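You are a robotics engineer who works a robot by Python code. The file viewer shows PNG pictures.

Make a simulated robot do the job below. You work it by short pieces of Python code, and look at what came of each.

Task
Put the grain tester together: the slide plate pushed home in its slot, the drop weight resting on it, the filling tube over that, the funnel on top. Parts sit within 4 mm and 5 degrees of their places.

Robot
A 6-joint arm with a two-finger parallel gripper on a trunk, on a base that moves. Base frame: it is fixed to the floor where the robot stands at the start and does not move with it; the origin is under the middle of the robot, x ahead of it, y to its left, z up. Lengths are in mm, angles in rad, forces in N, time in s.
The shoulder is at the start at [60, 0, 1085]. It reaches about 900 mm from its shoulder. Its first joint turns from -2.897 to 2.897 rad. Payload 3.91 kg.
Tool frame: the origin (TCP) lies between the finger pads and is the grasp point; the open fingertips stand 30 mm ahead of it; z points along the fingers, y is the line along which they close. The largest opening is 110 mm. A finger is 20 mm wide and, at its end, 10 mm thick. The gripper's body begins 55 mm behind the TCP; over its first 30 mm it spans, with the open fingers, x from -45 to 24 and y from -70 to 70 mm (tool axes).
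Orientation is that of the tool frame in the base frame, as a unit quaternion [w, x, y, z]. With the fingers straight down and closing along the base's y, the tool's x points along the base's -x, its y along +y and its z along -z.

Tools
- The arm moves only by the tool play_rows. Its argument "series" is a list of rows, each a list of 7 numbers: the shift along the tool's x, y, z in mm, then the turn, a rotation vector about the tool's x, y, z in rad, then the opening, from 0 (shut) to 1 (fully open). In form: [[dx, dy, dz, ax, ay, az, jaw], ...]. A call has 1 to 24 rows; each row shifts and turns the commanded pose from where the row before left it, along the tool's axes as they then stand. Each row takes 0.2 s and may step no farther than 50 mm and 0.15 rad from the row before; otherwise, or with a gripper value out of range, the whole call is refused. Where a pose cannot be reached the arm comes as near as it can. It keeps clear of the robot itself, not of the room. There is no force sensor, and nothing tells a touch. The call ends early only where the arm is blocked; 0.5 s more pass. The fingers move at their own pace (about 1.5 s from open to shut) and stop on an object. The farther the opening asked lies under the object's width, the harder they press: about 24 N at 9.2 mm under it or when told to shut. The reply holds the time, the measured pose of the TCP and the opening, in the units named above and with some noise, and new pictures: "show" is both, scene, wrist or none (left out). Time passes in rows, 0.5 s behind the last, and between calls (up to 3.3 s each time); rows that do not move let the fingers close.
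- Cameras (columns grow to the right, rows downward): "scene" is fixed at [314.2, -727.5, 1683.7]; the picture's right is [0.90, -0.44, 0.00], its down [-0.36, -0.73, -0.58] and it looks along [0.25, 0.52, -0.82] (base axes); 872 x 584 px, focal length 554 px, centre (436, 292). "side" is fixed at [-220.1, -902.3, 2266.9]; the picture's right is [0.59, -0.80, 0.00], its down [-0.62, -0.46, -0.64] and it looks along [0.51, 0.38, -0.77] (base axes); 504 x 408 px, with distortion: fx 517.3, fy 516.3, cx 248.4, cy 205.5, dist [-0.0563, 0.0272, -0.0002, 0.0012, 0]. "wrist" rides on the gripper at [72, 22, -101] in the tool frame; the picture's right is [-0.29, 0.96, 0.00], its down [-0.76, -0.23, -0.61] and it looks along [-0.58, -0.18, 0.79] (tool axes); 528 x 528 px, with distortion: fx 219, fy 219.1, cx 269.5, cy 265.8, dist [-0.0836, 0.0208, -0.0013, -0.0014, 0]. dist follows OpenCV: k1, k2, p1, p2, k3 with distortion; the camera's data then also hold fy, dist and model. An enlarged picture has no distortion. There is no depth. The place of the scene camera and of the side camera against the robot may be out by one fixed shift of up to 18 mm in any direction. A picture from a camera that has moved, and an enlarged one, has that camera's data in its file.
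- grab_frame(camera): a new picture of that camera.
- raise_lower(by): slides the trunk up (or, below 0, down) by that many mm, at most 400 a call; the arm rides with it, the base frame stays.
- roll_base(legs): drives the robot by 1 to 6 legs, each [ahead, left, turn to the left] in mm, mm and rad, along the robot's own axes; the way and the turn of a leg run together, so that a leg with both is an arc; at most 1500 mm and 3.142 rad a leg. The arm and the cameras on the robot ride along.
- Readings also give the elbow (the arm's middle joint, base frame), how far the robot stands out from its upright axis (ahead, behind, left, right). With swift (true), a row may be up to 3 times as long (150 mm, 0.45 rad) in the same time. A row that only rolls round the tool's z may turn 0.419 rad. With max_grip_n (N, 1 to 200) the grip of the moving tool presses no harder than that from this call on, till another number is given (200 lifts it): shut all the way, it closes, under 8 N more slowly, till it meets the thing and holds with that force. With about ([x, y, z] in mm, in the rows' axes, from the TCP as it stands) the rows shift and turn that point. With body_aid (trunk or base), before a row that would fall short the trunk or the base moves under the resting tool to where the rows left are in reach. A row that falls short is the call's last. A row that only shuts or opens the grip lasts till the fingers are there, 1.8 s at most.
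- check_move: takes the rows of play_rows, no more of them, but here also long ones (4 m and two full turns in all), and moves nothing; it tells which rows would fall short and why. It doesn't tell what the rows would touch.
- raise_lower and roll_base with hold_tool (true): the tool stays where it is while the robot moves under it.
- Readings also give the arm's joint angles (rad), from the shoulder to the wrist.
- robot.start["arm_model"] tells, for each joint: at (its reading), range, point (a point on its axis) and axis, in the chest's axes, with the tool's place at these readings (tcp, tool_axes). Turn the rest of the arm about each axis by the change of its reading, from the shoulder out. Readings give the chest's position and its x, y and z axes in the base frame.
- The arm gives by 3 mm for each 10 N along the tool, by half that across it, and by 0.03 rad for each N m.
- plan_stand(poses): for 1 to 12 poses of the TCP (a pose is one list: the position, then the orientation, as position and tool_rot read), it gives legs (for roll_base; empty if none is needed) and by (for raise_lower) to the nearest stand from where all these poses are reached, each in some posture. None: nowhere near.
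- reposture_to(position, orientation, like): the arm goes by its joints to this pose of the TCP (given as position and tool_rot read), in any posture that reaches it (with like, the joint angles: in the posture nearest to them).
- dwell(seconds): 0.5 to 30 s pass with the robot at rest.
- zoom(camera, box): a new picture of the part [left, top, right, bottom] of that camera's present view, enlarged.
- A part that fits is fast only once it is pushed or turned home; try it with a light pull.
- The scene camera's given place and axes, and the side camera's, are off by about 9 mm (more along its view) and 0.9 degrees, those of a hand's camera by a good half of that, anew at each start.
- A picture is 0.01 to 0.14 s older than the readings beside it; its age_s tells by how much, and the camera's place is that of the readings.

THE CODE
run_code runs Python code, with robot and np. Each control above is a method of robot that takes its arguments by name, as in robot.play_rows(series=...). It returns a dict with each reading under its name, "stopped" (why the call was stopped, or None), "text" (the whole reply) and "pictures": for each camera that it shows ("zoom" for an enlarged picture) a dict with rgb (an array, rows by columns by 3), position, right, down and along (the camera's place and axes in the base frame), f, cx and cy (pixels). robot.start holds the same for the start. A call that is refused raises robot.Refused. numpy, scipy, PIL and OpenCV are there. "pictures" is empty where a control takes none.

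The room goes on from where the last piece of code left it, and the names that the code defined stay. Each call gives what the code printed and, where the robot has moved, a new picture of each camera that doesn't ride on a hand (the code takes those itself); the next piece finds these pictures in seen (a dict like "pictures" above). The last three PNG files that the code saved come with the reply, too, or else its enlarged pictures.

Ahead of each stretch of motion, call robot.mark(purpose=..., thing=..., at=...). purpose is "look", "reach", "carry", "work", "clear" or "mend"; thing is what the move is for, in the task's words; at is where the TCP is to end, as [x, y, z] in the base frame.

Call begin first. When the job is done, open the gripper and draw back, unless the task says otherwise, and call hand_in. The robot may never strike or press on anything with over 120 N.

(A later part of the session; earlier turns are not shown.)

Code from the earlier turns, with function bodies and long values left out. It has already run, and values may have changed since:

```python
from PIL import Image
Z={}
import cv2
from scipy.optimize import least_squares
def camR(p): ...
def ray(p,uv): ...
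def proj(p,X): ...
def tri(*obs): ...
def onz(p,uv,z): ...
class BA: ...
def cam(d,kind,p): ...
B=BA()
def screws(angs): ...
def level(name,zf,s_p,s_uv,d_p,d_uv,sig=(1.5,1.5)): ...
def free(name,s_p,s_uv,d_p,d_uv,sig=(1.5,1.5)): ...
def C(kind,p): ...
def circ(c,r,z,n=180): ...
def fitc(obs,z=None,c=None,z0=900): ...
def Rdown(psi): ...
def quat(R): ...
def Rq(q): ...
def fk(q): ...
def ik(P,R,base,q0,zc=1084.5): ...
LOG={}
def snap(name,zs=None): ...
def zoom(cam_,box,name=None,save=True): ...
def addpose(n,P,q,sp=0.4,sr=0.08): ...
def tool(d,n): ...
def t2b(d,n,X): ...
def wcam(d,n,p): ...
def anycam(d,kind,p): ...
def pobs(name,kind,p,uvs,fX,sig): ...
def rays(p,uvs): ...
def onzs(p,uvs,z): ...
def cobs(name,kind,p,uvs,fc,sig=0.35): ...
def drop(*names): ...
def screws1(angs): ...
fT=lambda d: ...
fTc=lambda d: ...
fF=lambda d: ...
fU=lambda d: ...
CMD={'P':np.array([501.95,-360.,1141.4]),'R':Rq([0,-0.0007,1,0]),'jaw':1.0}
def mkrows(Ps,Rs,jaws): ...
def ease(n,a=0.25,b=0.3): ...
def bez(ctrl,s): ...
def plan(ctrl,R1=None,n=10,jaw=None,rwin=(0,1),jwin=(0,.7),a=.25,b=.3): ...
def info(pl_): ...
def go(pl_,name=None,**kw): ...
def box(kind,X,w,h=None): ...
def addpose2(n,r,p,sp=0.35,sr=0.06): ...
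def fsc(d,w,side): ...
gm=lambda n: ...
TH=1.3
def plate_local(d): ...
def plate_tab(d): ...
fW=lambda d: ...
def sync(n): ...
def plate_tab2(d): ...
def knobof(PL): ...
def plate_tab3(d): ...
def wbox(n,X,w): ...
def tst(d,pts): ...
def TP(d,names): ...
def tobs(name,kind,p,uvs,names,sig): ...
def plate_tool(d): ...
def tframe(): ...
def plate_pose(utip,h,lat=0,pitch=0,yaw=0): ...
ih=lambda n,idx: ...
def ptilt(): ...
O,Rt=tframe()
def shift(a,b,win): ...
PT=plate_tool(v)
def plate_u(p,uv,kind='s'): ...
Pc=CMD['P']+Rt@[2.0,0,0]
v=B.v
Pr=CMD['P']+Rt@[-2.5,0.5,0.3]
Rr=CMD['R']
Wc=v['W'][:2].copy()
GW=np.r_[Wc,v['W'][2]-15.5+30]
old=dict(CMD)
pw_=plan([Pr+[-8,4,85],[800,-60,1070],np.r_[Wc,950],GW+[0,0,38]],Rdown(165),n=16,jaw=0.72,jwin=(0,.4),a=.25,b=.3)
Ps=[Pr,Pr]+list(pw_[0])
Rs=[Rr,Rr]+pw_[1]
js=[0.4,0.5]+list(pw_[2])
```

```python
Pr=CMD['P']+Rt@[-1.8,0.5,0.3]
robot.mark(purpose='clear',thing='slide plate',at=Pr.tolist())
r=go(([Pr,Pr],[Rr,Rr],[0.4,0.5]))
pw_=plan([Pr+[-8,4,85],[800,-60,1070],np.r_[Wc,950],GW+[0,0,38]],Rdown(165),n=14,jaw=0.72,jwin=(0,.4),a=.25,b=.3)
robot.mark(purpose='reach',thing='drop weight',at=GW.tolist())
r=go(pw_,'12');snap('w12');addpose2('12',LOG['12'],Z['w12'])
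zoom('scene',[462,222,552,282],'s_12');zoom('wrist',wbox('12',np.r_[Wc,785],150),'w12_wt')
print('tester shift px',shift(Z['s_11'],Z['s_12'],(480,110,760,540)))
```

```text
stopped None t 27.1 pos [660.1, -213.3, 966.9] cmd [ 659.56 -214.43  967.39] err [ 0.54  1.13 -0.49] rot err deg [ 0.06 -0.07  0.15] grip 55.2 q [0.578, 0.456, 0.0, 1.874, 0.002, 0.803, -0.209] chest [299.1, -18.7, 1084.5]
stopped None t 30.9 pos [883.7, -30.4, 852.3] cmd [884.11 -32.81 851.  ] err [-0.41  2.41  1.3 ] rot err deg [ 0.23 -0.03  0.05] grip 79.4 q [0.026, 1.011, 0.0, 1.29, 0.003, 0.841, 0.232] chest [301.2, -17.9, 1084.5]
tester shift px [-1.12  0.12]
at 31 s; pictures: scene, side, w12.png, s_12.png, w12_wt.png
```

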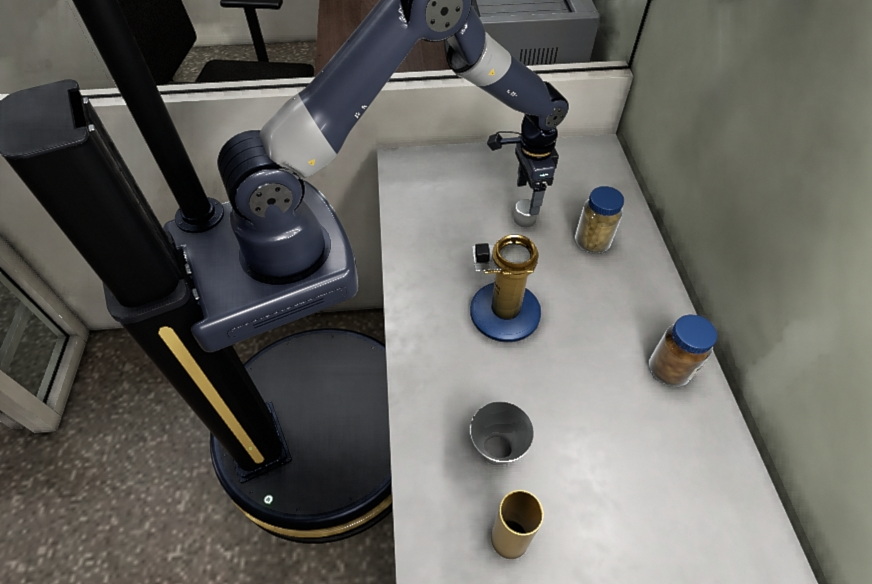

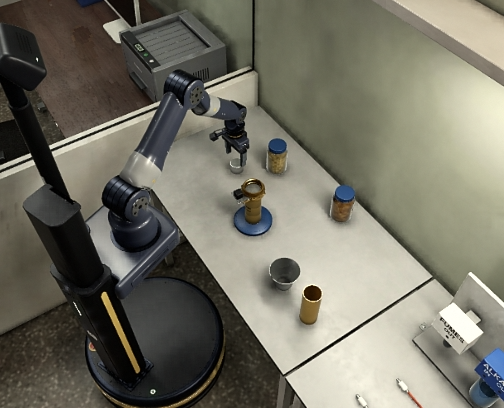

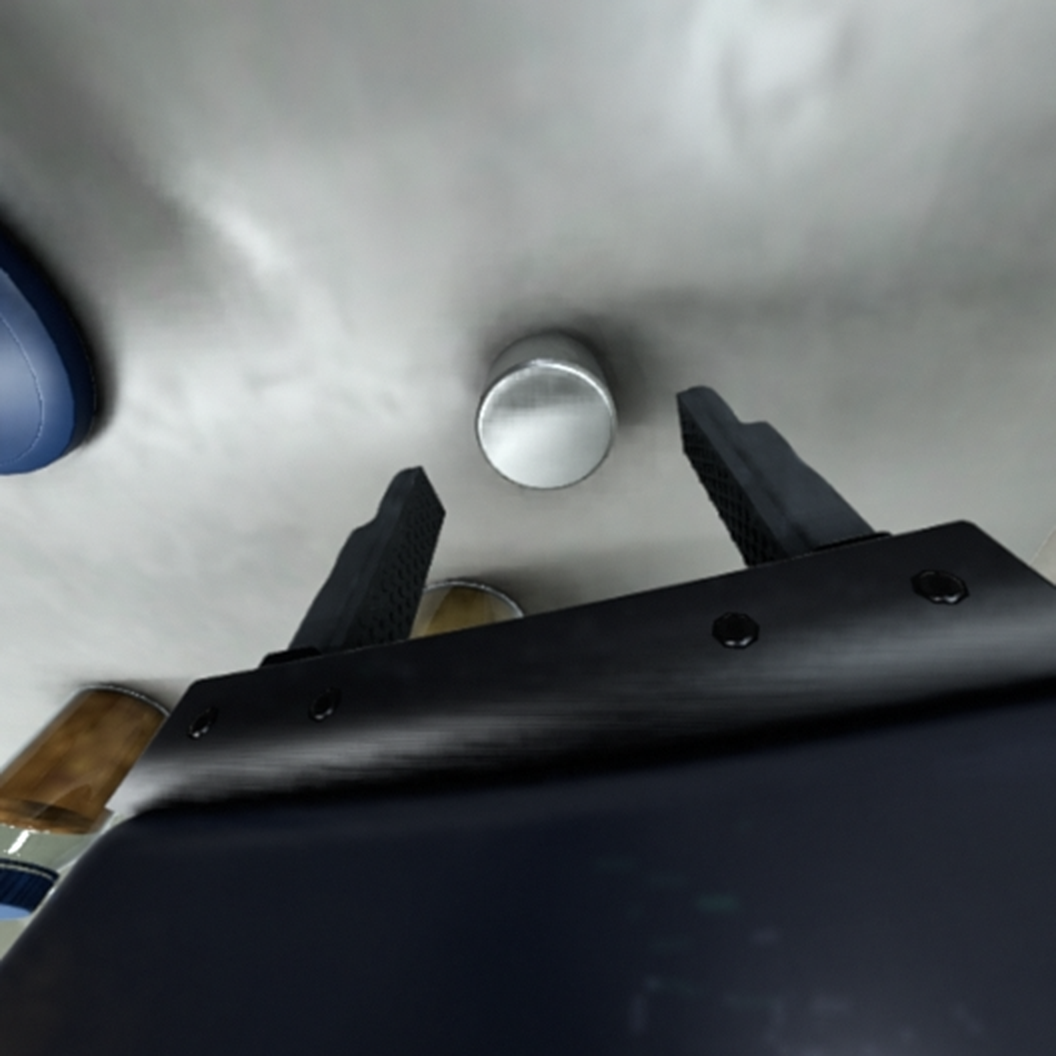

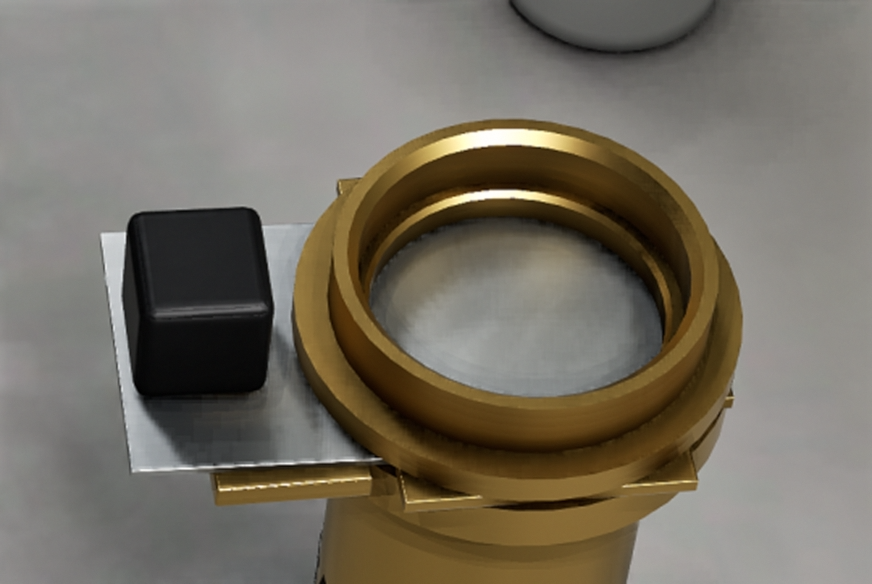

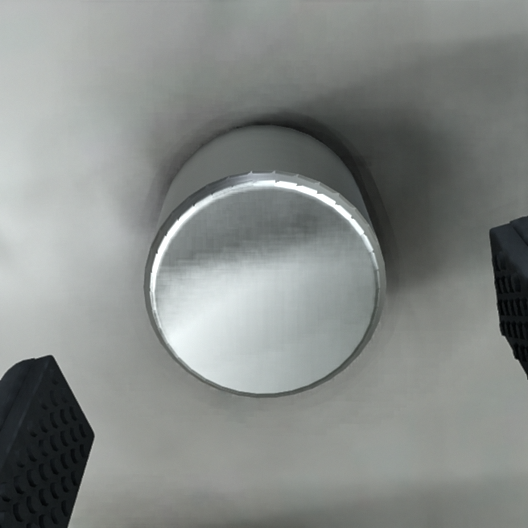

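```python
zoom('side',[222,170,276,214],'d_12');zoom('scene',[466,236,511,280],'s_12b')
for nm,a_,b_ in [('held',(142,477),(103,240)),('now',(132,470),(101,233))]:
    a=plate_u(Z['s_12'],a_);b=plate_u(Z['s_12'],b_);dd=b-a;print(nm,a,b,(a+b)/2,'yaw',np.degrees(np.arctan2(-dd[0],dd[1])))
cobs('W_w12','w12',Z['w12_wt'],[(154,290),(265,186),(376,280),(265,392),(185,222),(345,218),(182,358),(345,358)],fW,.3)
B.var('Wo',[25.4,2.])
cobs('Wo_w12','w12',Z['w12_wt'],[(144,285),(262,172),(386,280)],lambda d:(d['W'][:2],d['Wo'][0],d['W'][2]-d['Wo'][1]),.3)
B.prior['Wo']=(np.array([25.4,2.]),np.array([1.,.3]))
B.solve(show=False);v=B.v
for n in ['W','Wo','zt','P12','w_p','w_r','T','zsh']: print(n,v[n],B.sd[n])
print({n:round(float(np.sqrt(np.mean(np.square(f(v))))),1) for n,f in B.res[-2:]})
```

```text
held [-70.87 -27.     2.1 ] [-70.48  28.48   2.1 ] [-70.68   0.74   2.1 ] yaw -0.40162113618153156
now [-72.41 -25.27   2.1 ] [-70.62  30.19   2.1 ] [-71.52   2.46   2.1 ] yaw -1.8461874248983339
W [884.32 -32.8  798.54  23.19] [0.25 0.23 1.11 0.09]
Wo [25.53  1.9 ] [0.2  0.29]
zt [758.85] [1.1]
P12 [883.35 -30.61 851.91] [0.29 0.27 0.32]
w_p [-8.23 -5.45  8.17] [0.29 0.31 1.07]
w_r [ 0.08  0.41 -0.09] [0.09 0.09 0.07]
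T [ 712.22 -235.33  953.94   33.99] [0.27 0.29 1.14 0.12]
zsh [932.58] [1.14]
{'W_w12': 0.7, 'Wo_w12': 0.6}
at 31 s; pictures: d_12.png, s_12b.png
```

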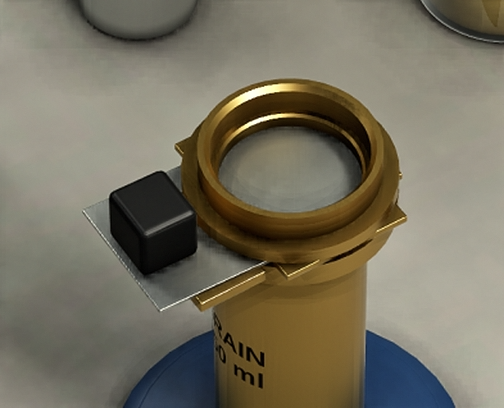

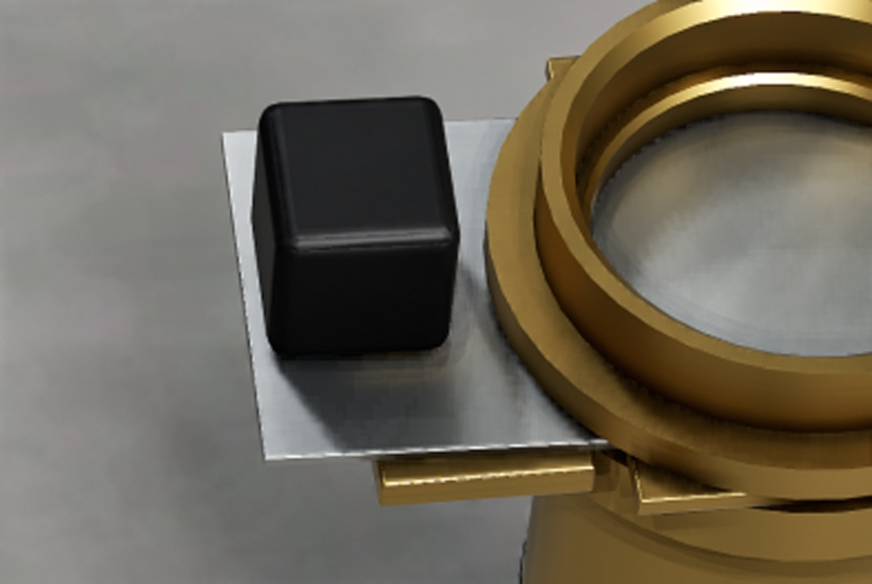

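```python
sync('12');GW=np.r_[v['W'][:2],v['W'][2]-15.5+30];print(GW,CMD['P'])
robot.mark(purpose='reach',thing='drop weight',at=GW.tolist())
Ps,Rs,js=plan([np.r_[GW[:2],835],GW],Rdown(165),n=5,jaw=0.6,rwin=(0,.6),jwin=(0.2,1),a=.3,b=.6)
r=go((list(Ps)+[Ps[-1]],Rs+[Rs[-1]],list(js)+[0.0]),'13');snap('w13');addpose2('13',LOG['13'],Z['w13'])
zoom('scene',box('s',GW+[0,0,0],90),'s_13');zoom('wrist',[190,160,360,330],'w13_wt')
```

```text
[884.32 -32.8  813.04] [883.35 -30.61 851.91]
stopped None t 33.4 pos [884.8, -32.2, 812.5] cmd [884.32 -32.8  813.04] err [ 0.48  0.6  -0.54] rot err deg [-0.23  0.03  0.07] grip 50.9 q [0.026, 1.094, 0.0, 1.267, -0.003, 0.78, 0.236] chest [301.3, -17.9, 1084.5]
at 33 s; pictures: scene, side, w13.png, s_13.png, w13_wt.png
```

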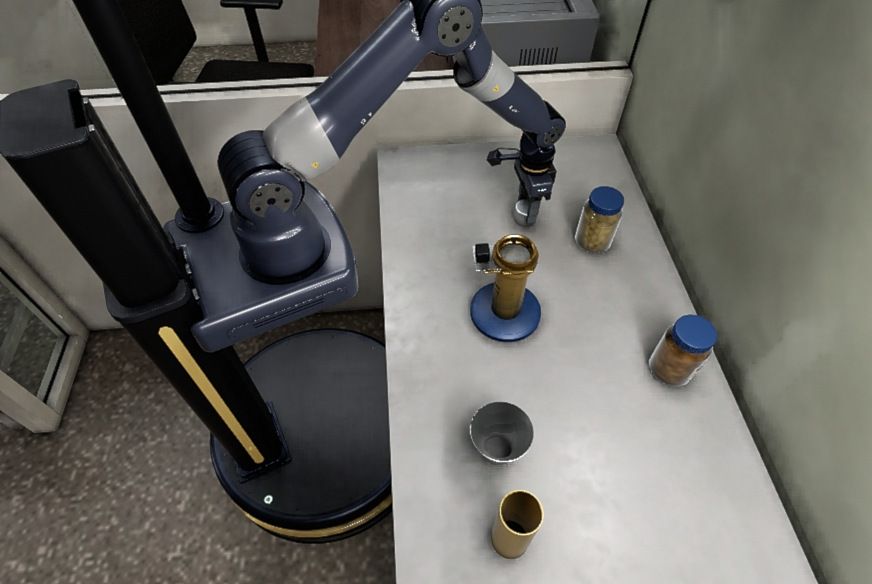

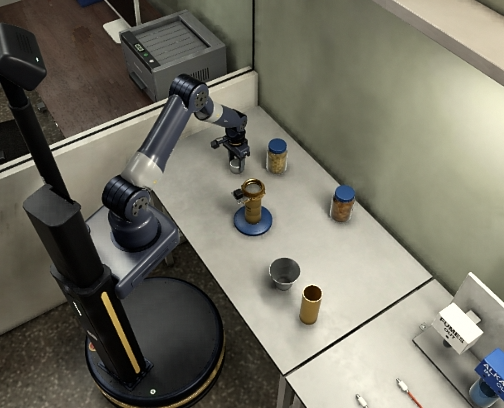

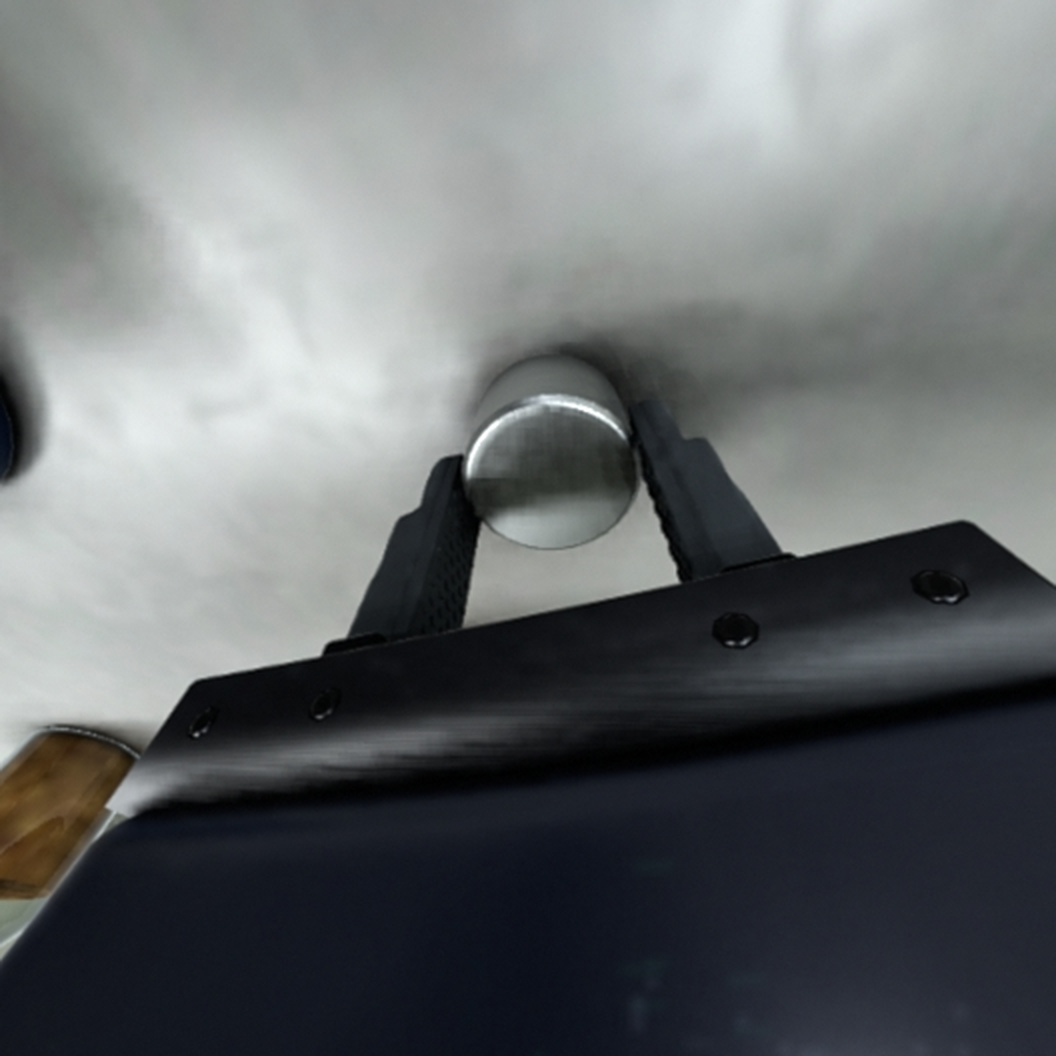

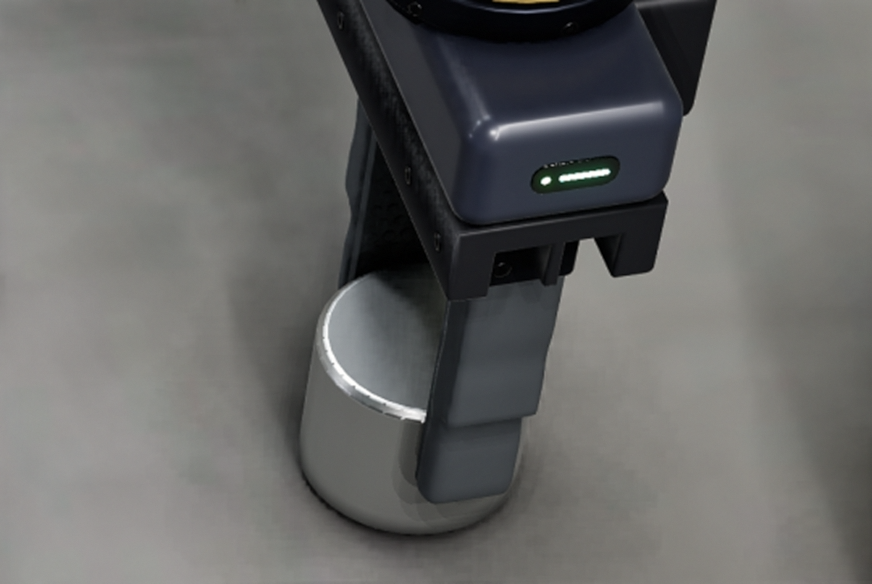

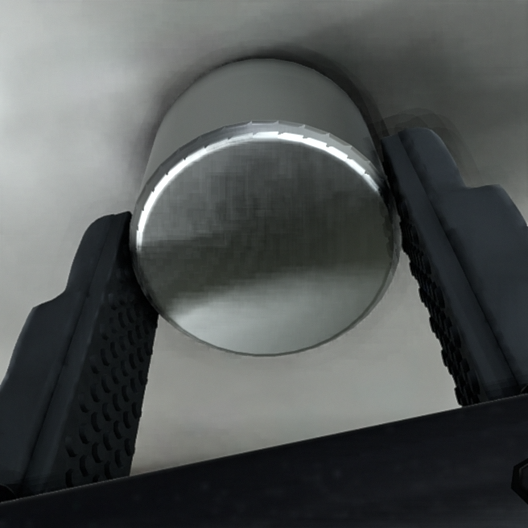

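```python
def fit_tool_circle(n,p,uvs,r,z0,free_z=True):
    q=wcam(B.v,n,p);P,R=tool(B.v,n);q=dict(q);q['position']=R.T@(q['position']-P)
    q['right'],q['down'],q['along']=camR(q)@R
    def f(x): X=onzs(q,uvs,x[2] if free_z else z0);return np.linalg.norm(X[:,:2]-x[:2],axis=1)-r
    s=least_squares(f,[0,0,z0]);return s.x,np.abs(s.fun).max()
P13,R13=tool(v,'13');print(R13.T@(v['W'][:3]-P13))
print(fit_tool_circle('13',Z['w13_wt'],[(141,245),(268,138),(391,235),(268,352),(178,172),(350,165),(180,326),(355,315)],v['W'][3],14))
O,Rt=tframe();HW=v['W'][2]-v['zt'][0];bot=np.array([0,0,P13[2]-v['zt'][0]]);print(HW,bot)
Pw=np.r_[v['T'][:2],v['T'][2]+5+bot[2]]
CMD['P']=(CMD['P']+P13)/2
p_=plan([CMD['P']+[0,0,170],np.r_[v['T'][:2]+[15,18],1110],Pw],Rdown(165),n=16,a=.25,b=.4)
for P in p_[0]: print(P,'r',np.linalg.norm(P[:2]-O[:2]).round(1),'bottom over rim',(P[2]-bot[2]-v['T'][2]).round(1))
robot.mark(purpose='carry',thing='drop weight',at=np.r_[v['T'][:2],O[2]+1.4+bot[2]].tolist())
r=go(p_,'14');snap('w14');addpose2('14',LOG['14'],Z['w14'])
zoom('scene',[462,200,572,282],'s_14');zoom('side',[222,164,280,211],'d_14');zoom('wrist',[190,150,360,320],'w14_wt')
```

```text
[ 0.22 -0.31 13.72]
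(array([ 0.31, -0.16, 14.08]), np.float64(0.4701820976992437))
39.69279233754662 [ 0.    0.   53.41]
[884.41 -32.76 819.18] r 265.9 bottom over rim -188.2
[883.36 -34.   837.71] r 264.2 bottom over rim -169.6
[879.57 -38.44 864.92] r 258.4 bottom over rim -142.4
[872.07 -47.26 895.62] r 246.8 bottom over rim -111.7
[861.56 -59.59 924.91] r 230.6 bottom over rim -82.4
[848.7  -74.7  951.87] r 210.8 bottom over rim -55.5
[833.9  -92.09 976.35] r 187.9 bottom over rim -31.0
[ 817.46 -111.41  998.19] r 162.6 bottom over rim -9.2
[ 799.56 -132.44 1017.12] r 135.0 bottom over rim 9.8
[ 780.32 -155.06 1032.55] r 105.3 bottom over rim 25.2
[ 760.3  -178.61 1043.03] r 74.4 bottom over rim 35.7
[ 741.1  -201.2  1046.22] r 44.7 bottom over rim 38.9
[ 725.33 -219.79 1040.05] r 20.3 bottom over rim 32.7
[ 716.23 -230.55 1027.17] r 6.2 bottom over rim 19.8
[ 712.93 -234.48 1016.3 ] r 1.1 bottom over rim 8.9
[ 712.22 -235.33 1012.36] r 0.0 bottom over rim 5.0
stopped None t 36.9 pos [712.9, -237.1, 1012.1] cmd [ 712.22 -235.33 1012.36] err [ 0.68 -1.77 -0.26] rot err deg [-0.1   0.13  0.18] grip 50.9 q [0.553, 0.489, 0.0, 1.637, -0.002, 1.016, -0.291] chest [300.4, -19.3, 1085.6]
at 37 s; pictures: scene, side, s_14.png, d_14.png, w14_wt.png
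```

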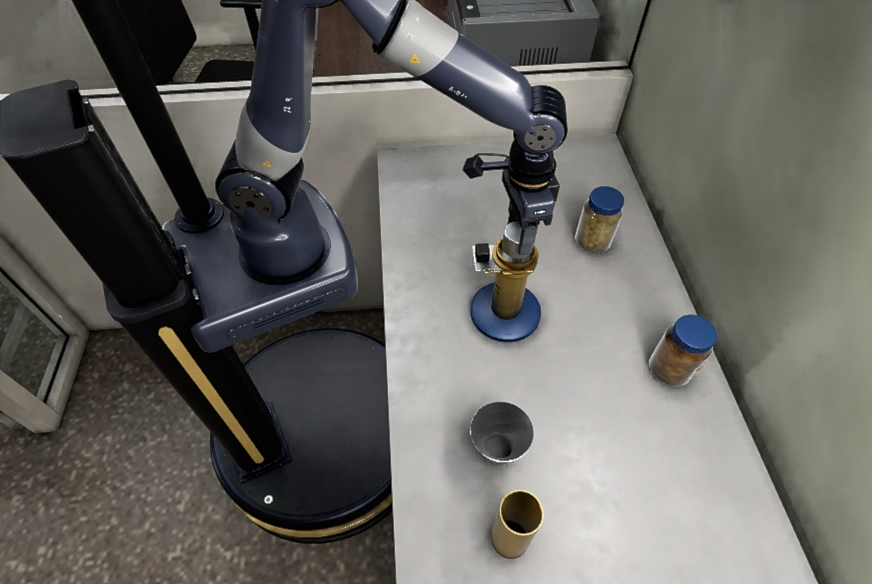

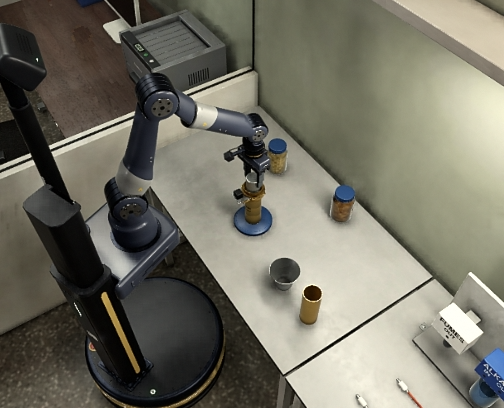

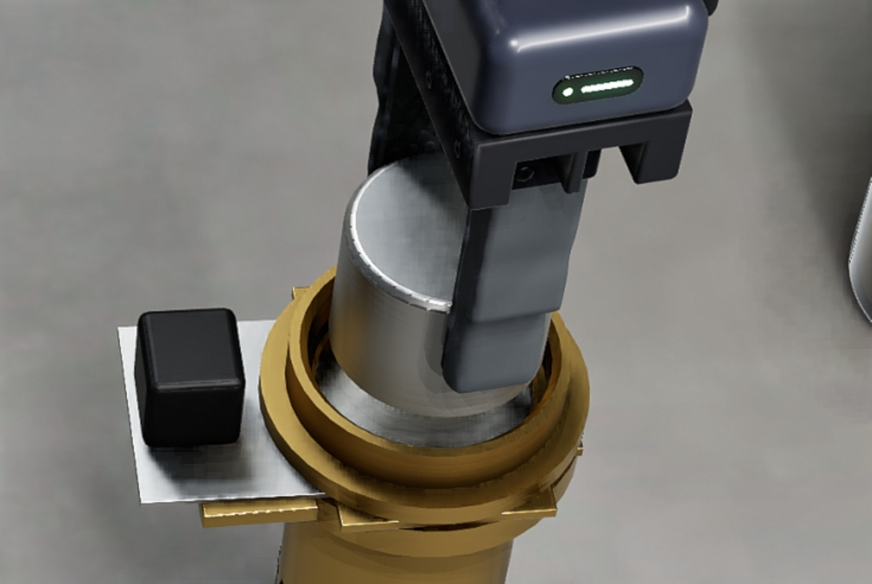

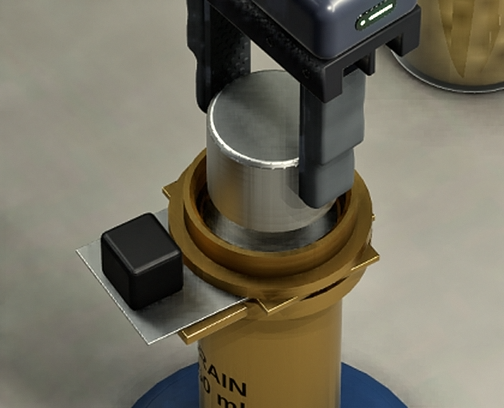

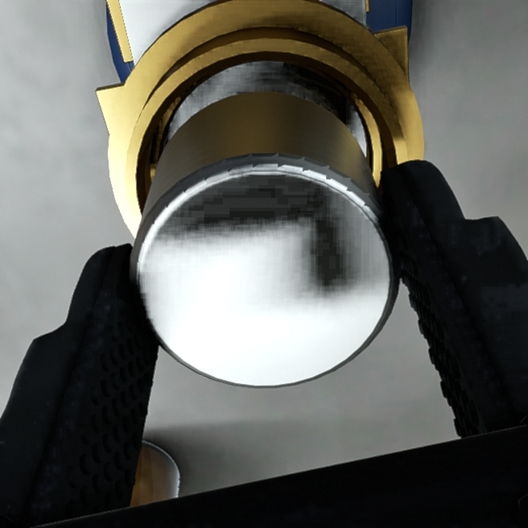

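```python
pobs('g14s','s',Z['s_14'],[(568,92)],lambda d:t2b(d,'14',d['led']),1.2)
pobs('g14d','d',Z['d_14'],[(362.5,22)],lambda d:t2b(d,'14',d['led']),1.5)
pobs('g13s','s',Z['s_13'],[(546,180.5)],lambda d:t2b(d,'13',d['led']),1.2)
tobs('H_w14','w14',Z['w14_wt'],[(96,91),(406,28)],'r1 r3',1.2)
cobs('Tc_w14','w14',Z['w14_wt'],[(270,52),(136,170),(397,150),(180,82),(355,75)],fTc,.3)
B.solve(show=False);v=B.v
print({n:round(float(np.sqrt(np.mean(np.square(f(v))))),1) for n,f in B.res[-5:]})
x,e=fit_tool_circle('14',Z['w14_wt'],[(141,277),(268,170),(391,267),(268,384),(178,204),(350,197),(180,358),(355,347)],v['W'][3],14);print(x,e)
P14,R14=tool(v,'14');wb=P14+R14@[x[0],x[1],53.6];print('P14',P14,'T',v['T'],'weight bottom offset',wb-v['T'][:3])
def overlay(name,kind,key,curves,scale=2):
    p=anycam(B.v,kind,Z[key]);im=cv2.resize(Z[key]['rgb'],None,fx=scale,fy=scale,interpolation=cv2.INTER_CUBIC).copy()
    for X,col in curves:
        for u in proj(p,X):
            if np.all(np.abs(u)<5000): cv2.circle(im,(int(round(u[0]*scale)),int(round(u[1]*scale))),1,col,-1)
    Image.fromarray(im).save(name+'.png')
cv=[(circ(wb,25.5,wb[2]+2,90),(255,0,0)),(circ(wb,23.3,wb[2],90),(255,0,255)),(circ(v['T'],31.36,v['T'][2],90),(0,255,0)),(circ(v['T'],34,v['T'][2],90),(0,255,0))]
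overlay('o1','w14','w14_wt',cv);overlay('o2','s','s_14',cv,1.5)
```

```text
{'g14s': 0.4, 'g14d': 0.6, 'g13s': 0.4, 'H_w14': 0.6, 'Tc_w14': 1.5}
[ 0.5  -0.09 13.62] 0.47152023564882484
P14 [ 712.57 -236.87 1012.43] T [ 712.11 -235.55  954.19   33.98] weight bottom offset [-0.21 -1.39  4.64]
at 37 s; pictures: o1.png, o2.png
```

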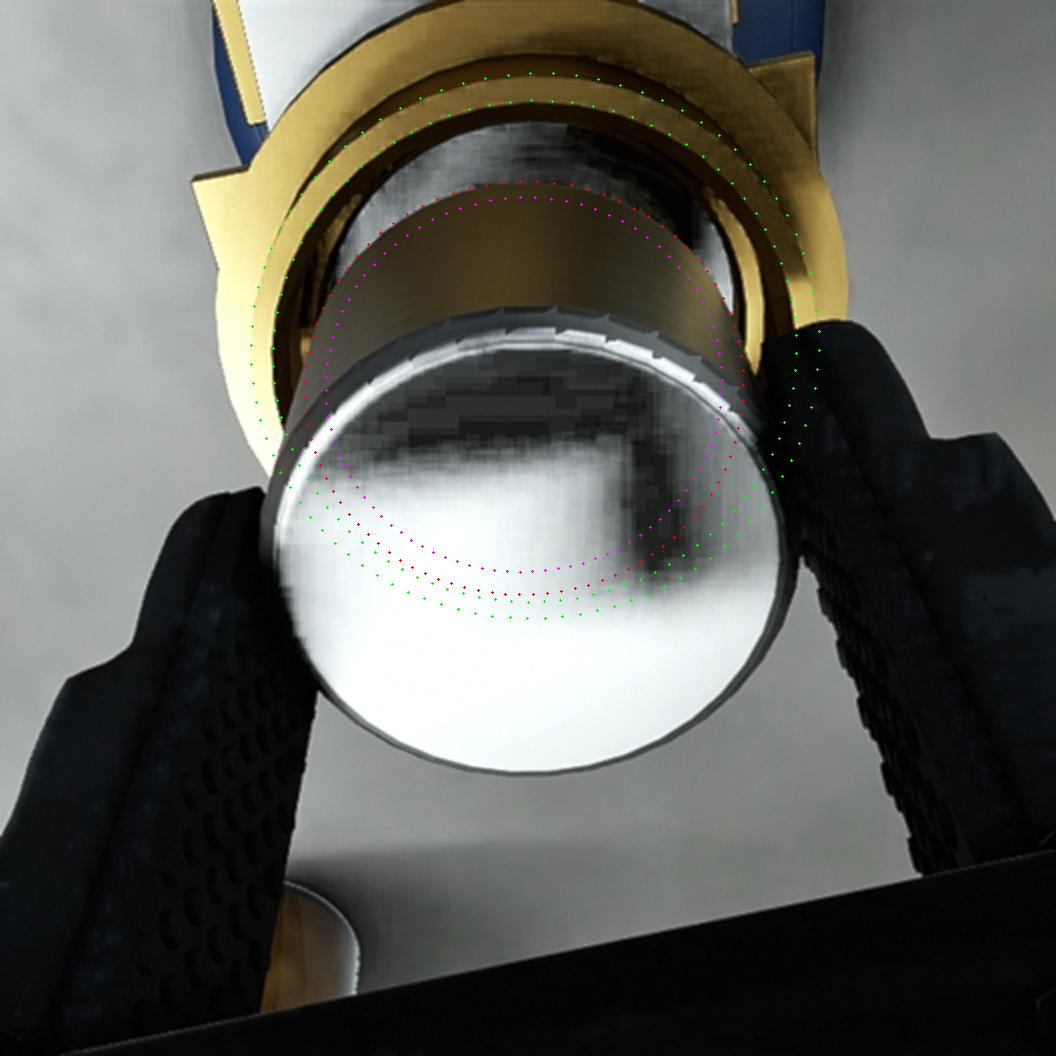

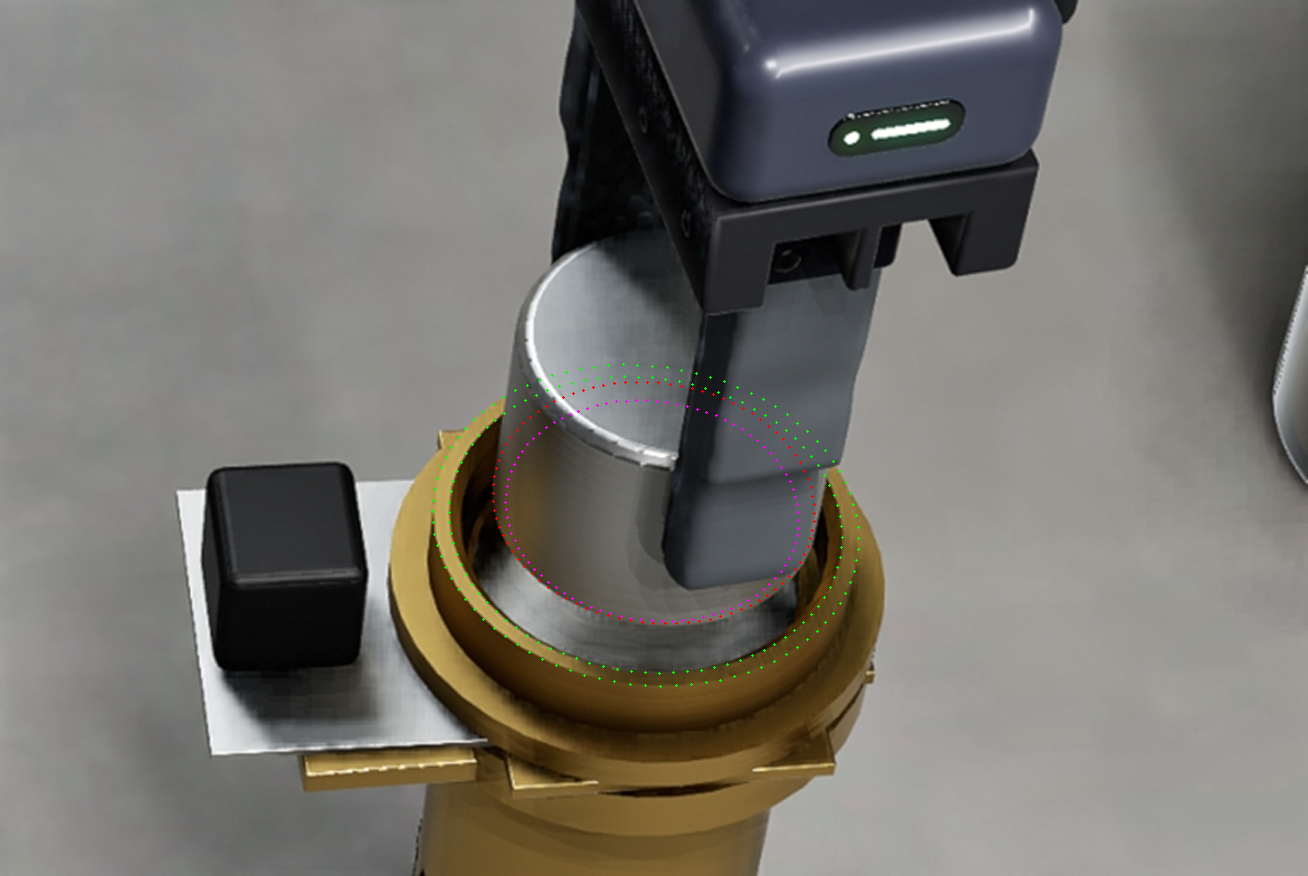

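```python
sync('14');R_=Rdown(165);Pd=np.r_[v['T'][:2],v['zsh'][0]+TH]-R_@[0.4,-0.1,53.6]-[0,0,0.2];print(Pd)
robot.mark(purpose='carry',thing='drop weight',at=Pd.tolist())
Ps=[np.r_[Pd[:2],CMD['P'][2]+(Pd[2]-CMD['P'][2])*x] for x in (0.12,0.36,0.6,0.8,0.94,1)]
r=go((Ps,[R_]*6,[0]*6),'15');snap('w15');addpose2('15',LOG['15'],Z['w15'])
zoom('scene',[462,200,572,282],'s_15');zoom('wrist',[190,150,360,320],'w15_wt')
print('in hand shift',shift(Z['w14_wt'],Z['w15_wt'],(150,330,380,400)))
```

```text
[ 712.53 -235.56  987.56]
stopped None t 38.3 pos [713.2, -235.5, 989.2] cmd [ 712.53 -235.56  987.56] err [0.67 0.06 1.64] rot err deg [ 0.23 -0.03 -0.4 ] grip 50.9 q [0.552, 0.529, 0.0, 1.663, 0.003, 0.949, -0.284] chest [299.9, -19.0, 1085.8]
in hand shift [ 0.12 -0.02]
at 38 s; pictures: scene, side, w15.png, s_15.png, w15_wt.png
```

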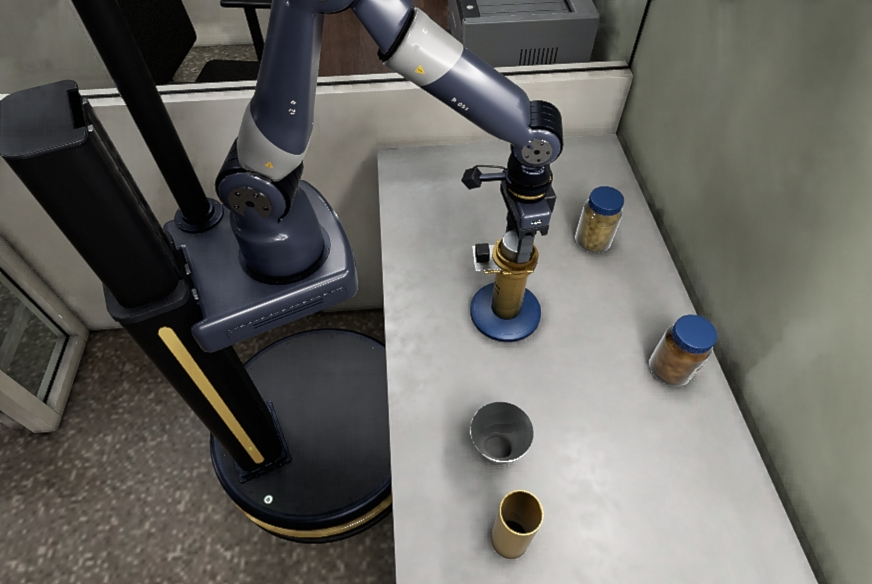

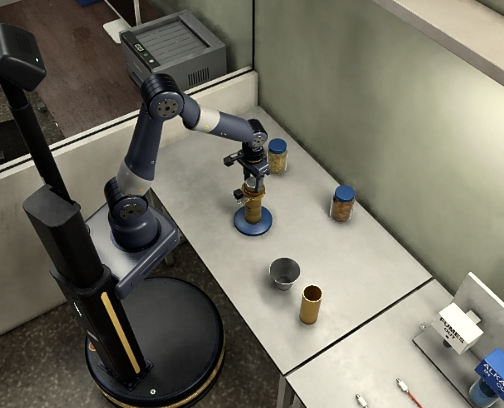

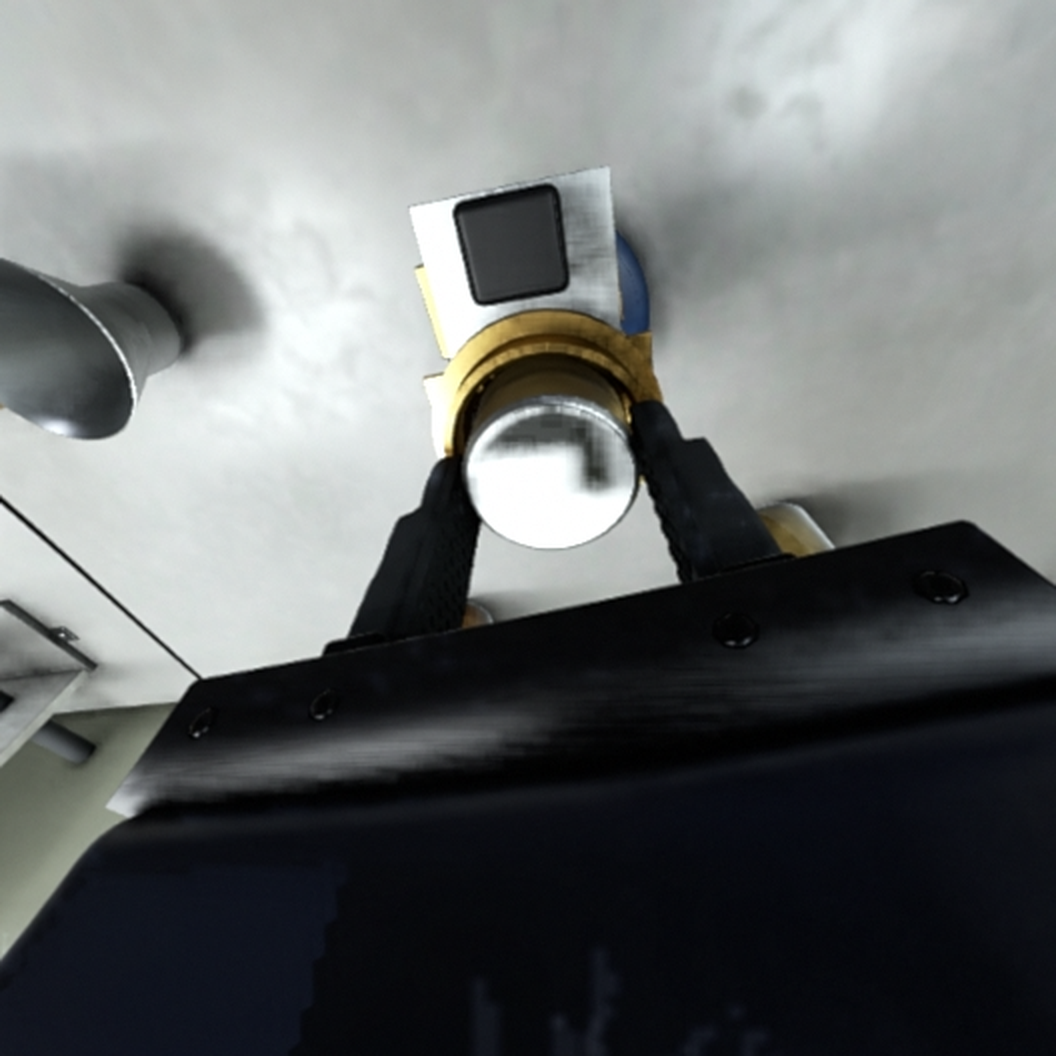

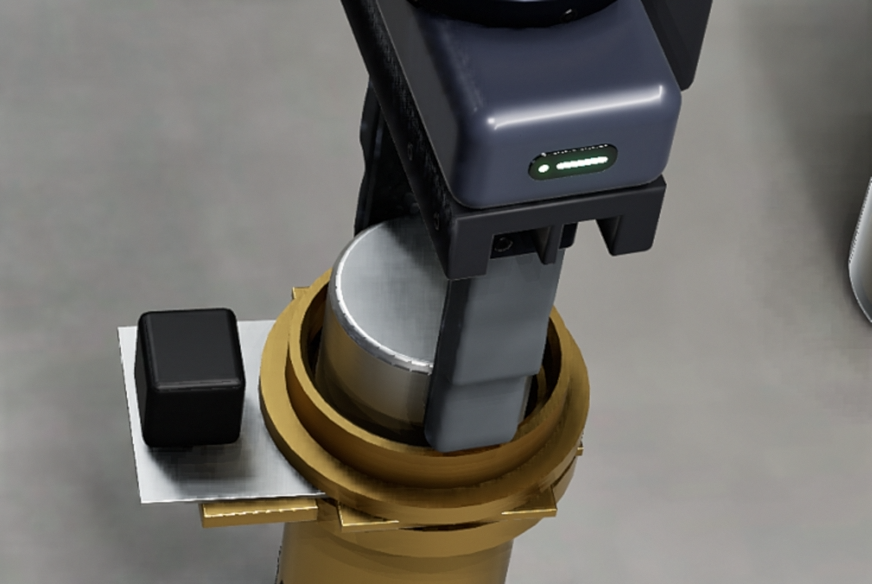

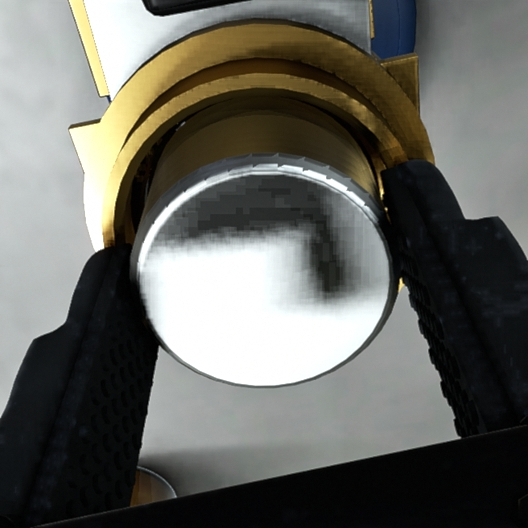

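```python
Pr=CMD['P']+[-0.2,0,-0.9]
r=go(([Pr],[R_],[0]),'16');print(robot.grab_frame(camera='wrist')['pictures']['wrist']['position']-Z['w15']['position'])
robot.mark(purpose='clear',thing='drop weight',at=Pr.tolist())
r=go(([Pr],[R_],[0.66]))
GU=np.r_[v['U'][:2],v['U'][2]-10]
p_=plan([Pr+[0,0,100],[560,-500,1090],np.r_[GU[:2],1040],GU+[0,0,62]],R_,n=16,jaw=0.8,jwin=(0.05,.5),a=.25,b=.3)
print(p_[0]);info(p_)
robot.mark(purpose='reach',thing='filling tube',at=GU.tolist())
r=go(p_,'17');snap('w17');addpose2('17',LOG['17'],Z['w17'])
zoom('scene',[462,200,572,282],'s_17');zoom('wrist',wbox('17',np.r_[GU[:2],880],170),'w17_tube')
```

```text
stopped None t 38.8 pos [713.1, -235.6, 989.1] cmd [ 712.33 -235.56  986.66] err [ 0.77 -0.04  2.44] rot err deg [ 0.21 -0.14 -0.29] grip 50.9 q [0.553, 0.527, 0.0, 1.665, 0.005, 0.948, -0.286] chest [300.0, -18.9, 1085.7]
[ 0.2  1.  -0.5]
stopped None t 40.2 pos [712.8, -234.6, 985.8] cmd [ 712.33 -235.56  986.66] err [ 0.47  0.96 -0.86] rot err deg [ 0.07 -0.36 -0.29] grip 72.8 q [0.552, 0.534, 0.0, 1.669, 0.005, 0.935, -0.286] chest [300.3, -19.2, 1085.6]
[[ 711.99 -236.14  994.2 ]
 [ 707.53 -243.88 1013.62]
 [ 695.15 -265.41 1033.96]
 [ 677.65 -295.86 1048.58]
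 [ 658.84 -328.64 1057.54]
 [ 639.68 -362.05 1062.55]
 [ 620.4  -395.73 1064.52]
 [ 601.11 -429.45 1063.78]
 [ 581.91 -463.05 1060.36]
 [ 562.93 -496.34 1053.97]
 [ 544.38 -528.94 1043.89]
 [ 526.85 -559.82 1028.71]
 [ 512.85 -584.57 1007.84]
 [ 505.17 -598.21  984.41]
 [ 503.09 -601.9   966.65]
 [ 502.95 -602.15  960.33]]
max step 38.9 max turn 0.0
every row is in reach
stopped None t 44.4 pos [502.8, -600.7, 958.9] cmd [ 502.95 -602.15  960.33] err [-0.15  1.45 -1.43] rot err deg [ 0.2  -0.26 -0.29] grip 88.1 q [1.333, 1.007, 0.0, 0.904, 0.005, 1.232, -1.068] chest [298.9, -20.5, 1085.2]
at 44 s; pictures: scene, side, w17.png, s_17.png, w17_tube.png
```

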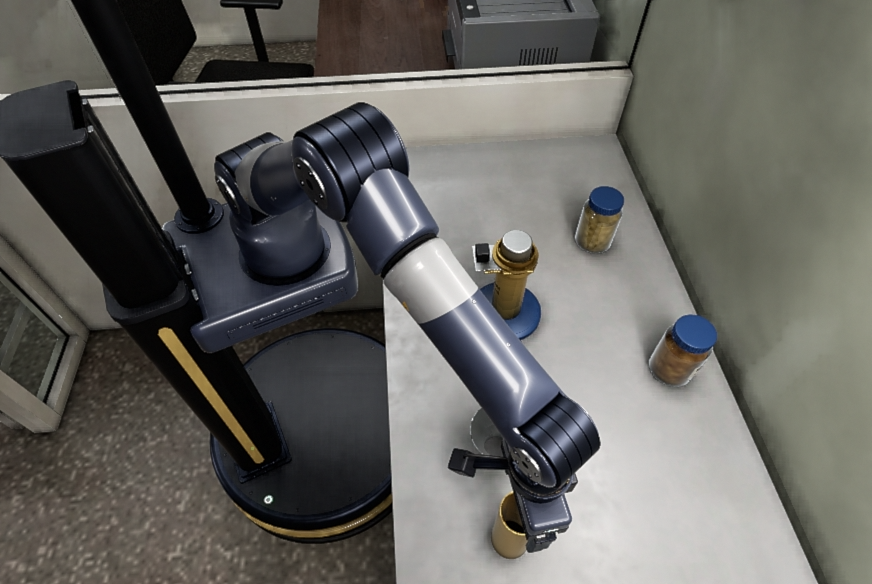

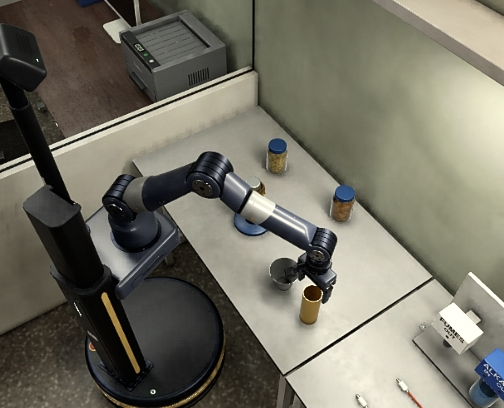

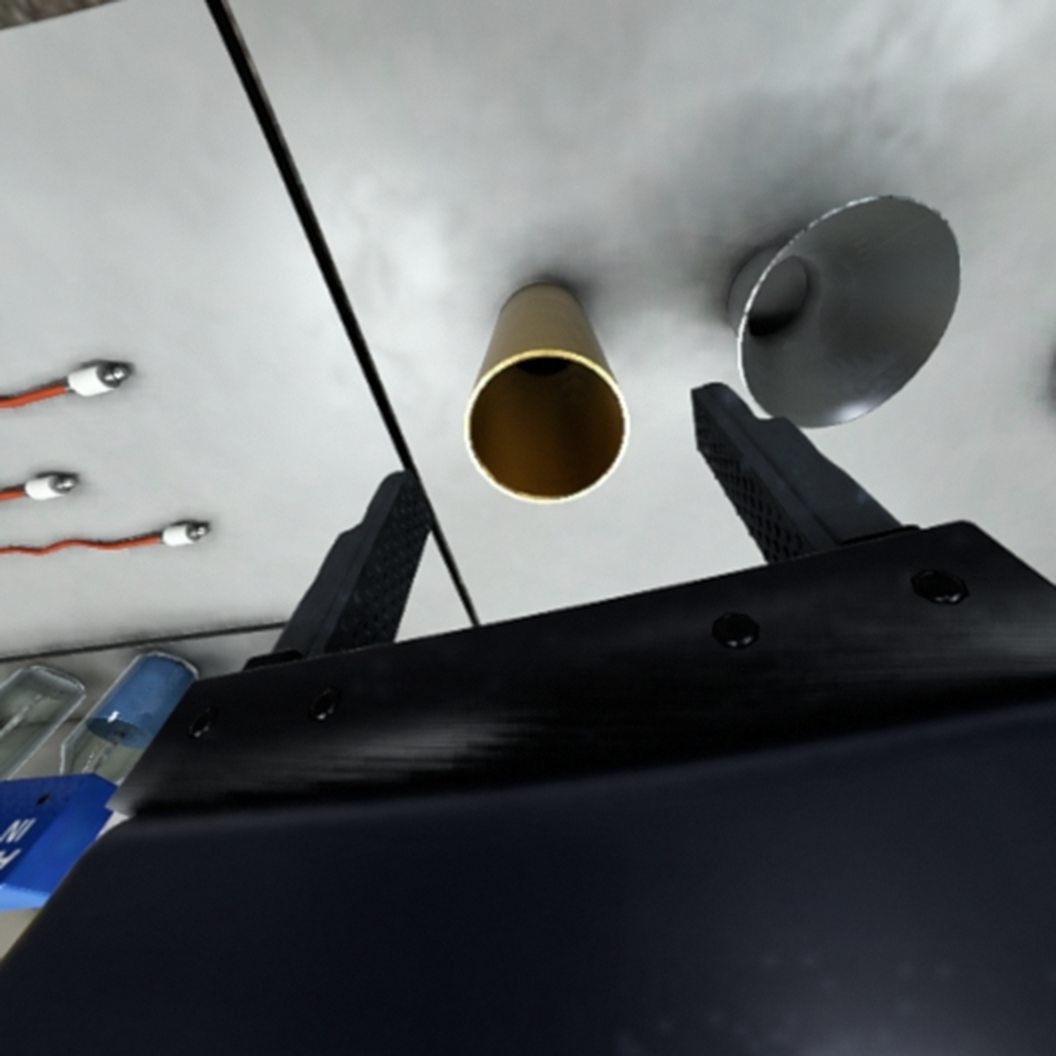

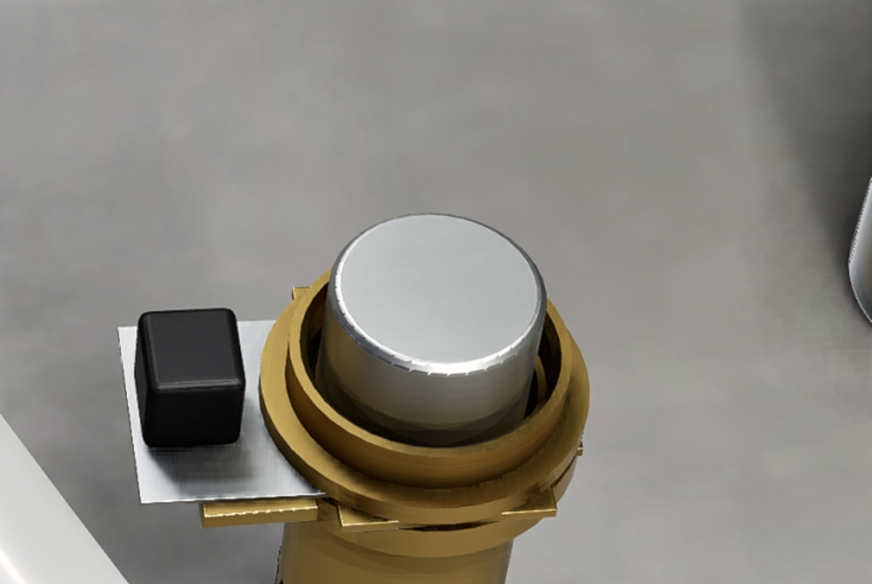

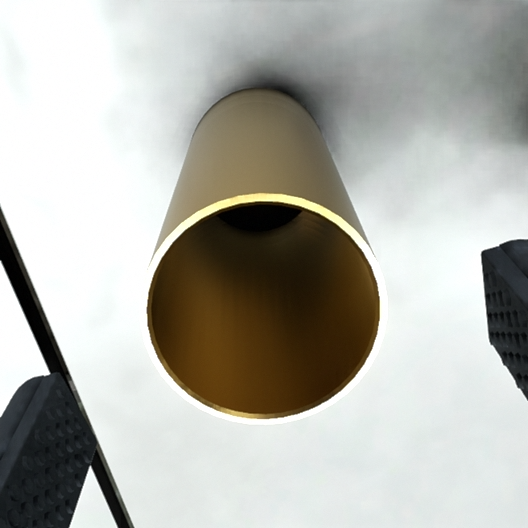

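```python
zoom('wrist',[355,90,485,220],'w17_fun')
print('weight top',fitc([(C('s',Z['s_17']),[(341,282),(430,215),(538,295),(448,364),(365,335),(510,343),(370,232),(505,237)])],c=v['T'][:2],z0=974),'expected z',v['zsh'][0]+TH+HW)
cobs('U_w17','w17',Z['w17_tube'],[(265,193),(143,310),(386,305),(265,424),(200,210),(335,212)],fU,.3)
B.var('Ui',[27.3]);cobs('Ui_w17','w17',Z['w17_tube'],[(265,203),(148,310),(380,305),(265,419),(200,219),(335,222)],lambda d:(d['U'][:2],d['Ui'][0],d['U'][2]),.3)
cobs('Uf_w17','w17',Z['w17_tube'],[(258,88),(215,104),(305,107)],lambda d:(d['U'][:2],d['U'][3],d['zt'][0]),.6)
B.solve(show=False);v=B.v
for n in ['U','Ui','zt','P17','F']: print(n,v[n],B.sd[n])
print({n:round(float(np.sqrt(np.mean(np.square(f(v))))),1) for n,f in B.res[-3:]})
overlay('o1','w17','w17_tube',[(circ(v['U'],v['U'][3],v['U'][2],90),(255,0,0)),(circ(v['U'],v['Ui'][0],v['U'][2],90),(0,255,0)),(circ(v['U'],v['U'][3],v['zt'][0],60),(255,0,0))])
overlay('o2','w17','w17_fun',[(circ(v['F'],v['F'][3],v['F'][2],120),(255,0,0)),(circ(v['F'],26.3,v['zt'][0],60),(255,0,0)),(circ(v['F'],29.2,v['zt'][0]+10,60),(0,255,0))])
```

```text
weight top (array([ 712.11, -235.55,   23.36,  975.48]), np.float64(0.74)) expected z 973.8495212248354
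U [ 503.35 -602.46  908.5    29.02] [0.38 0.3  1.21 0.13]
Ui [27.37] [0.17]
zt [758.87] [1.09]
P17 [ 502.67 -601.09  958.5 ] [0.31 0.29 0.33]
F [ 556.3  -472.51  844.1    49.84] [0.36 0.3  1.21 0.11]
{'U_w17': 0.9, 'Ui_w17': 0.7, 'Uf_w17': 0.1}
at 44 s; pictures: w17_fun.png, o1.png, o2.png
```

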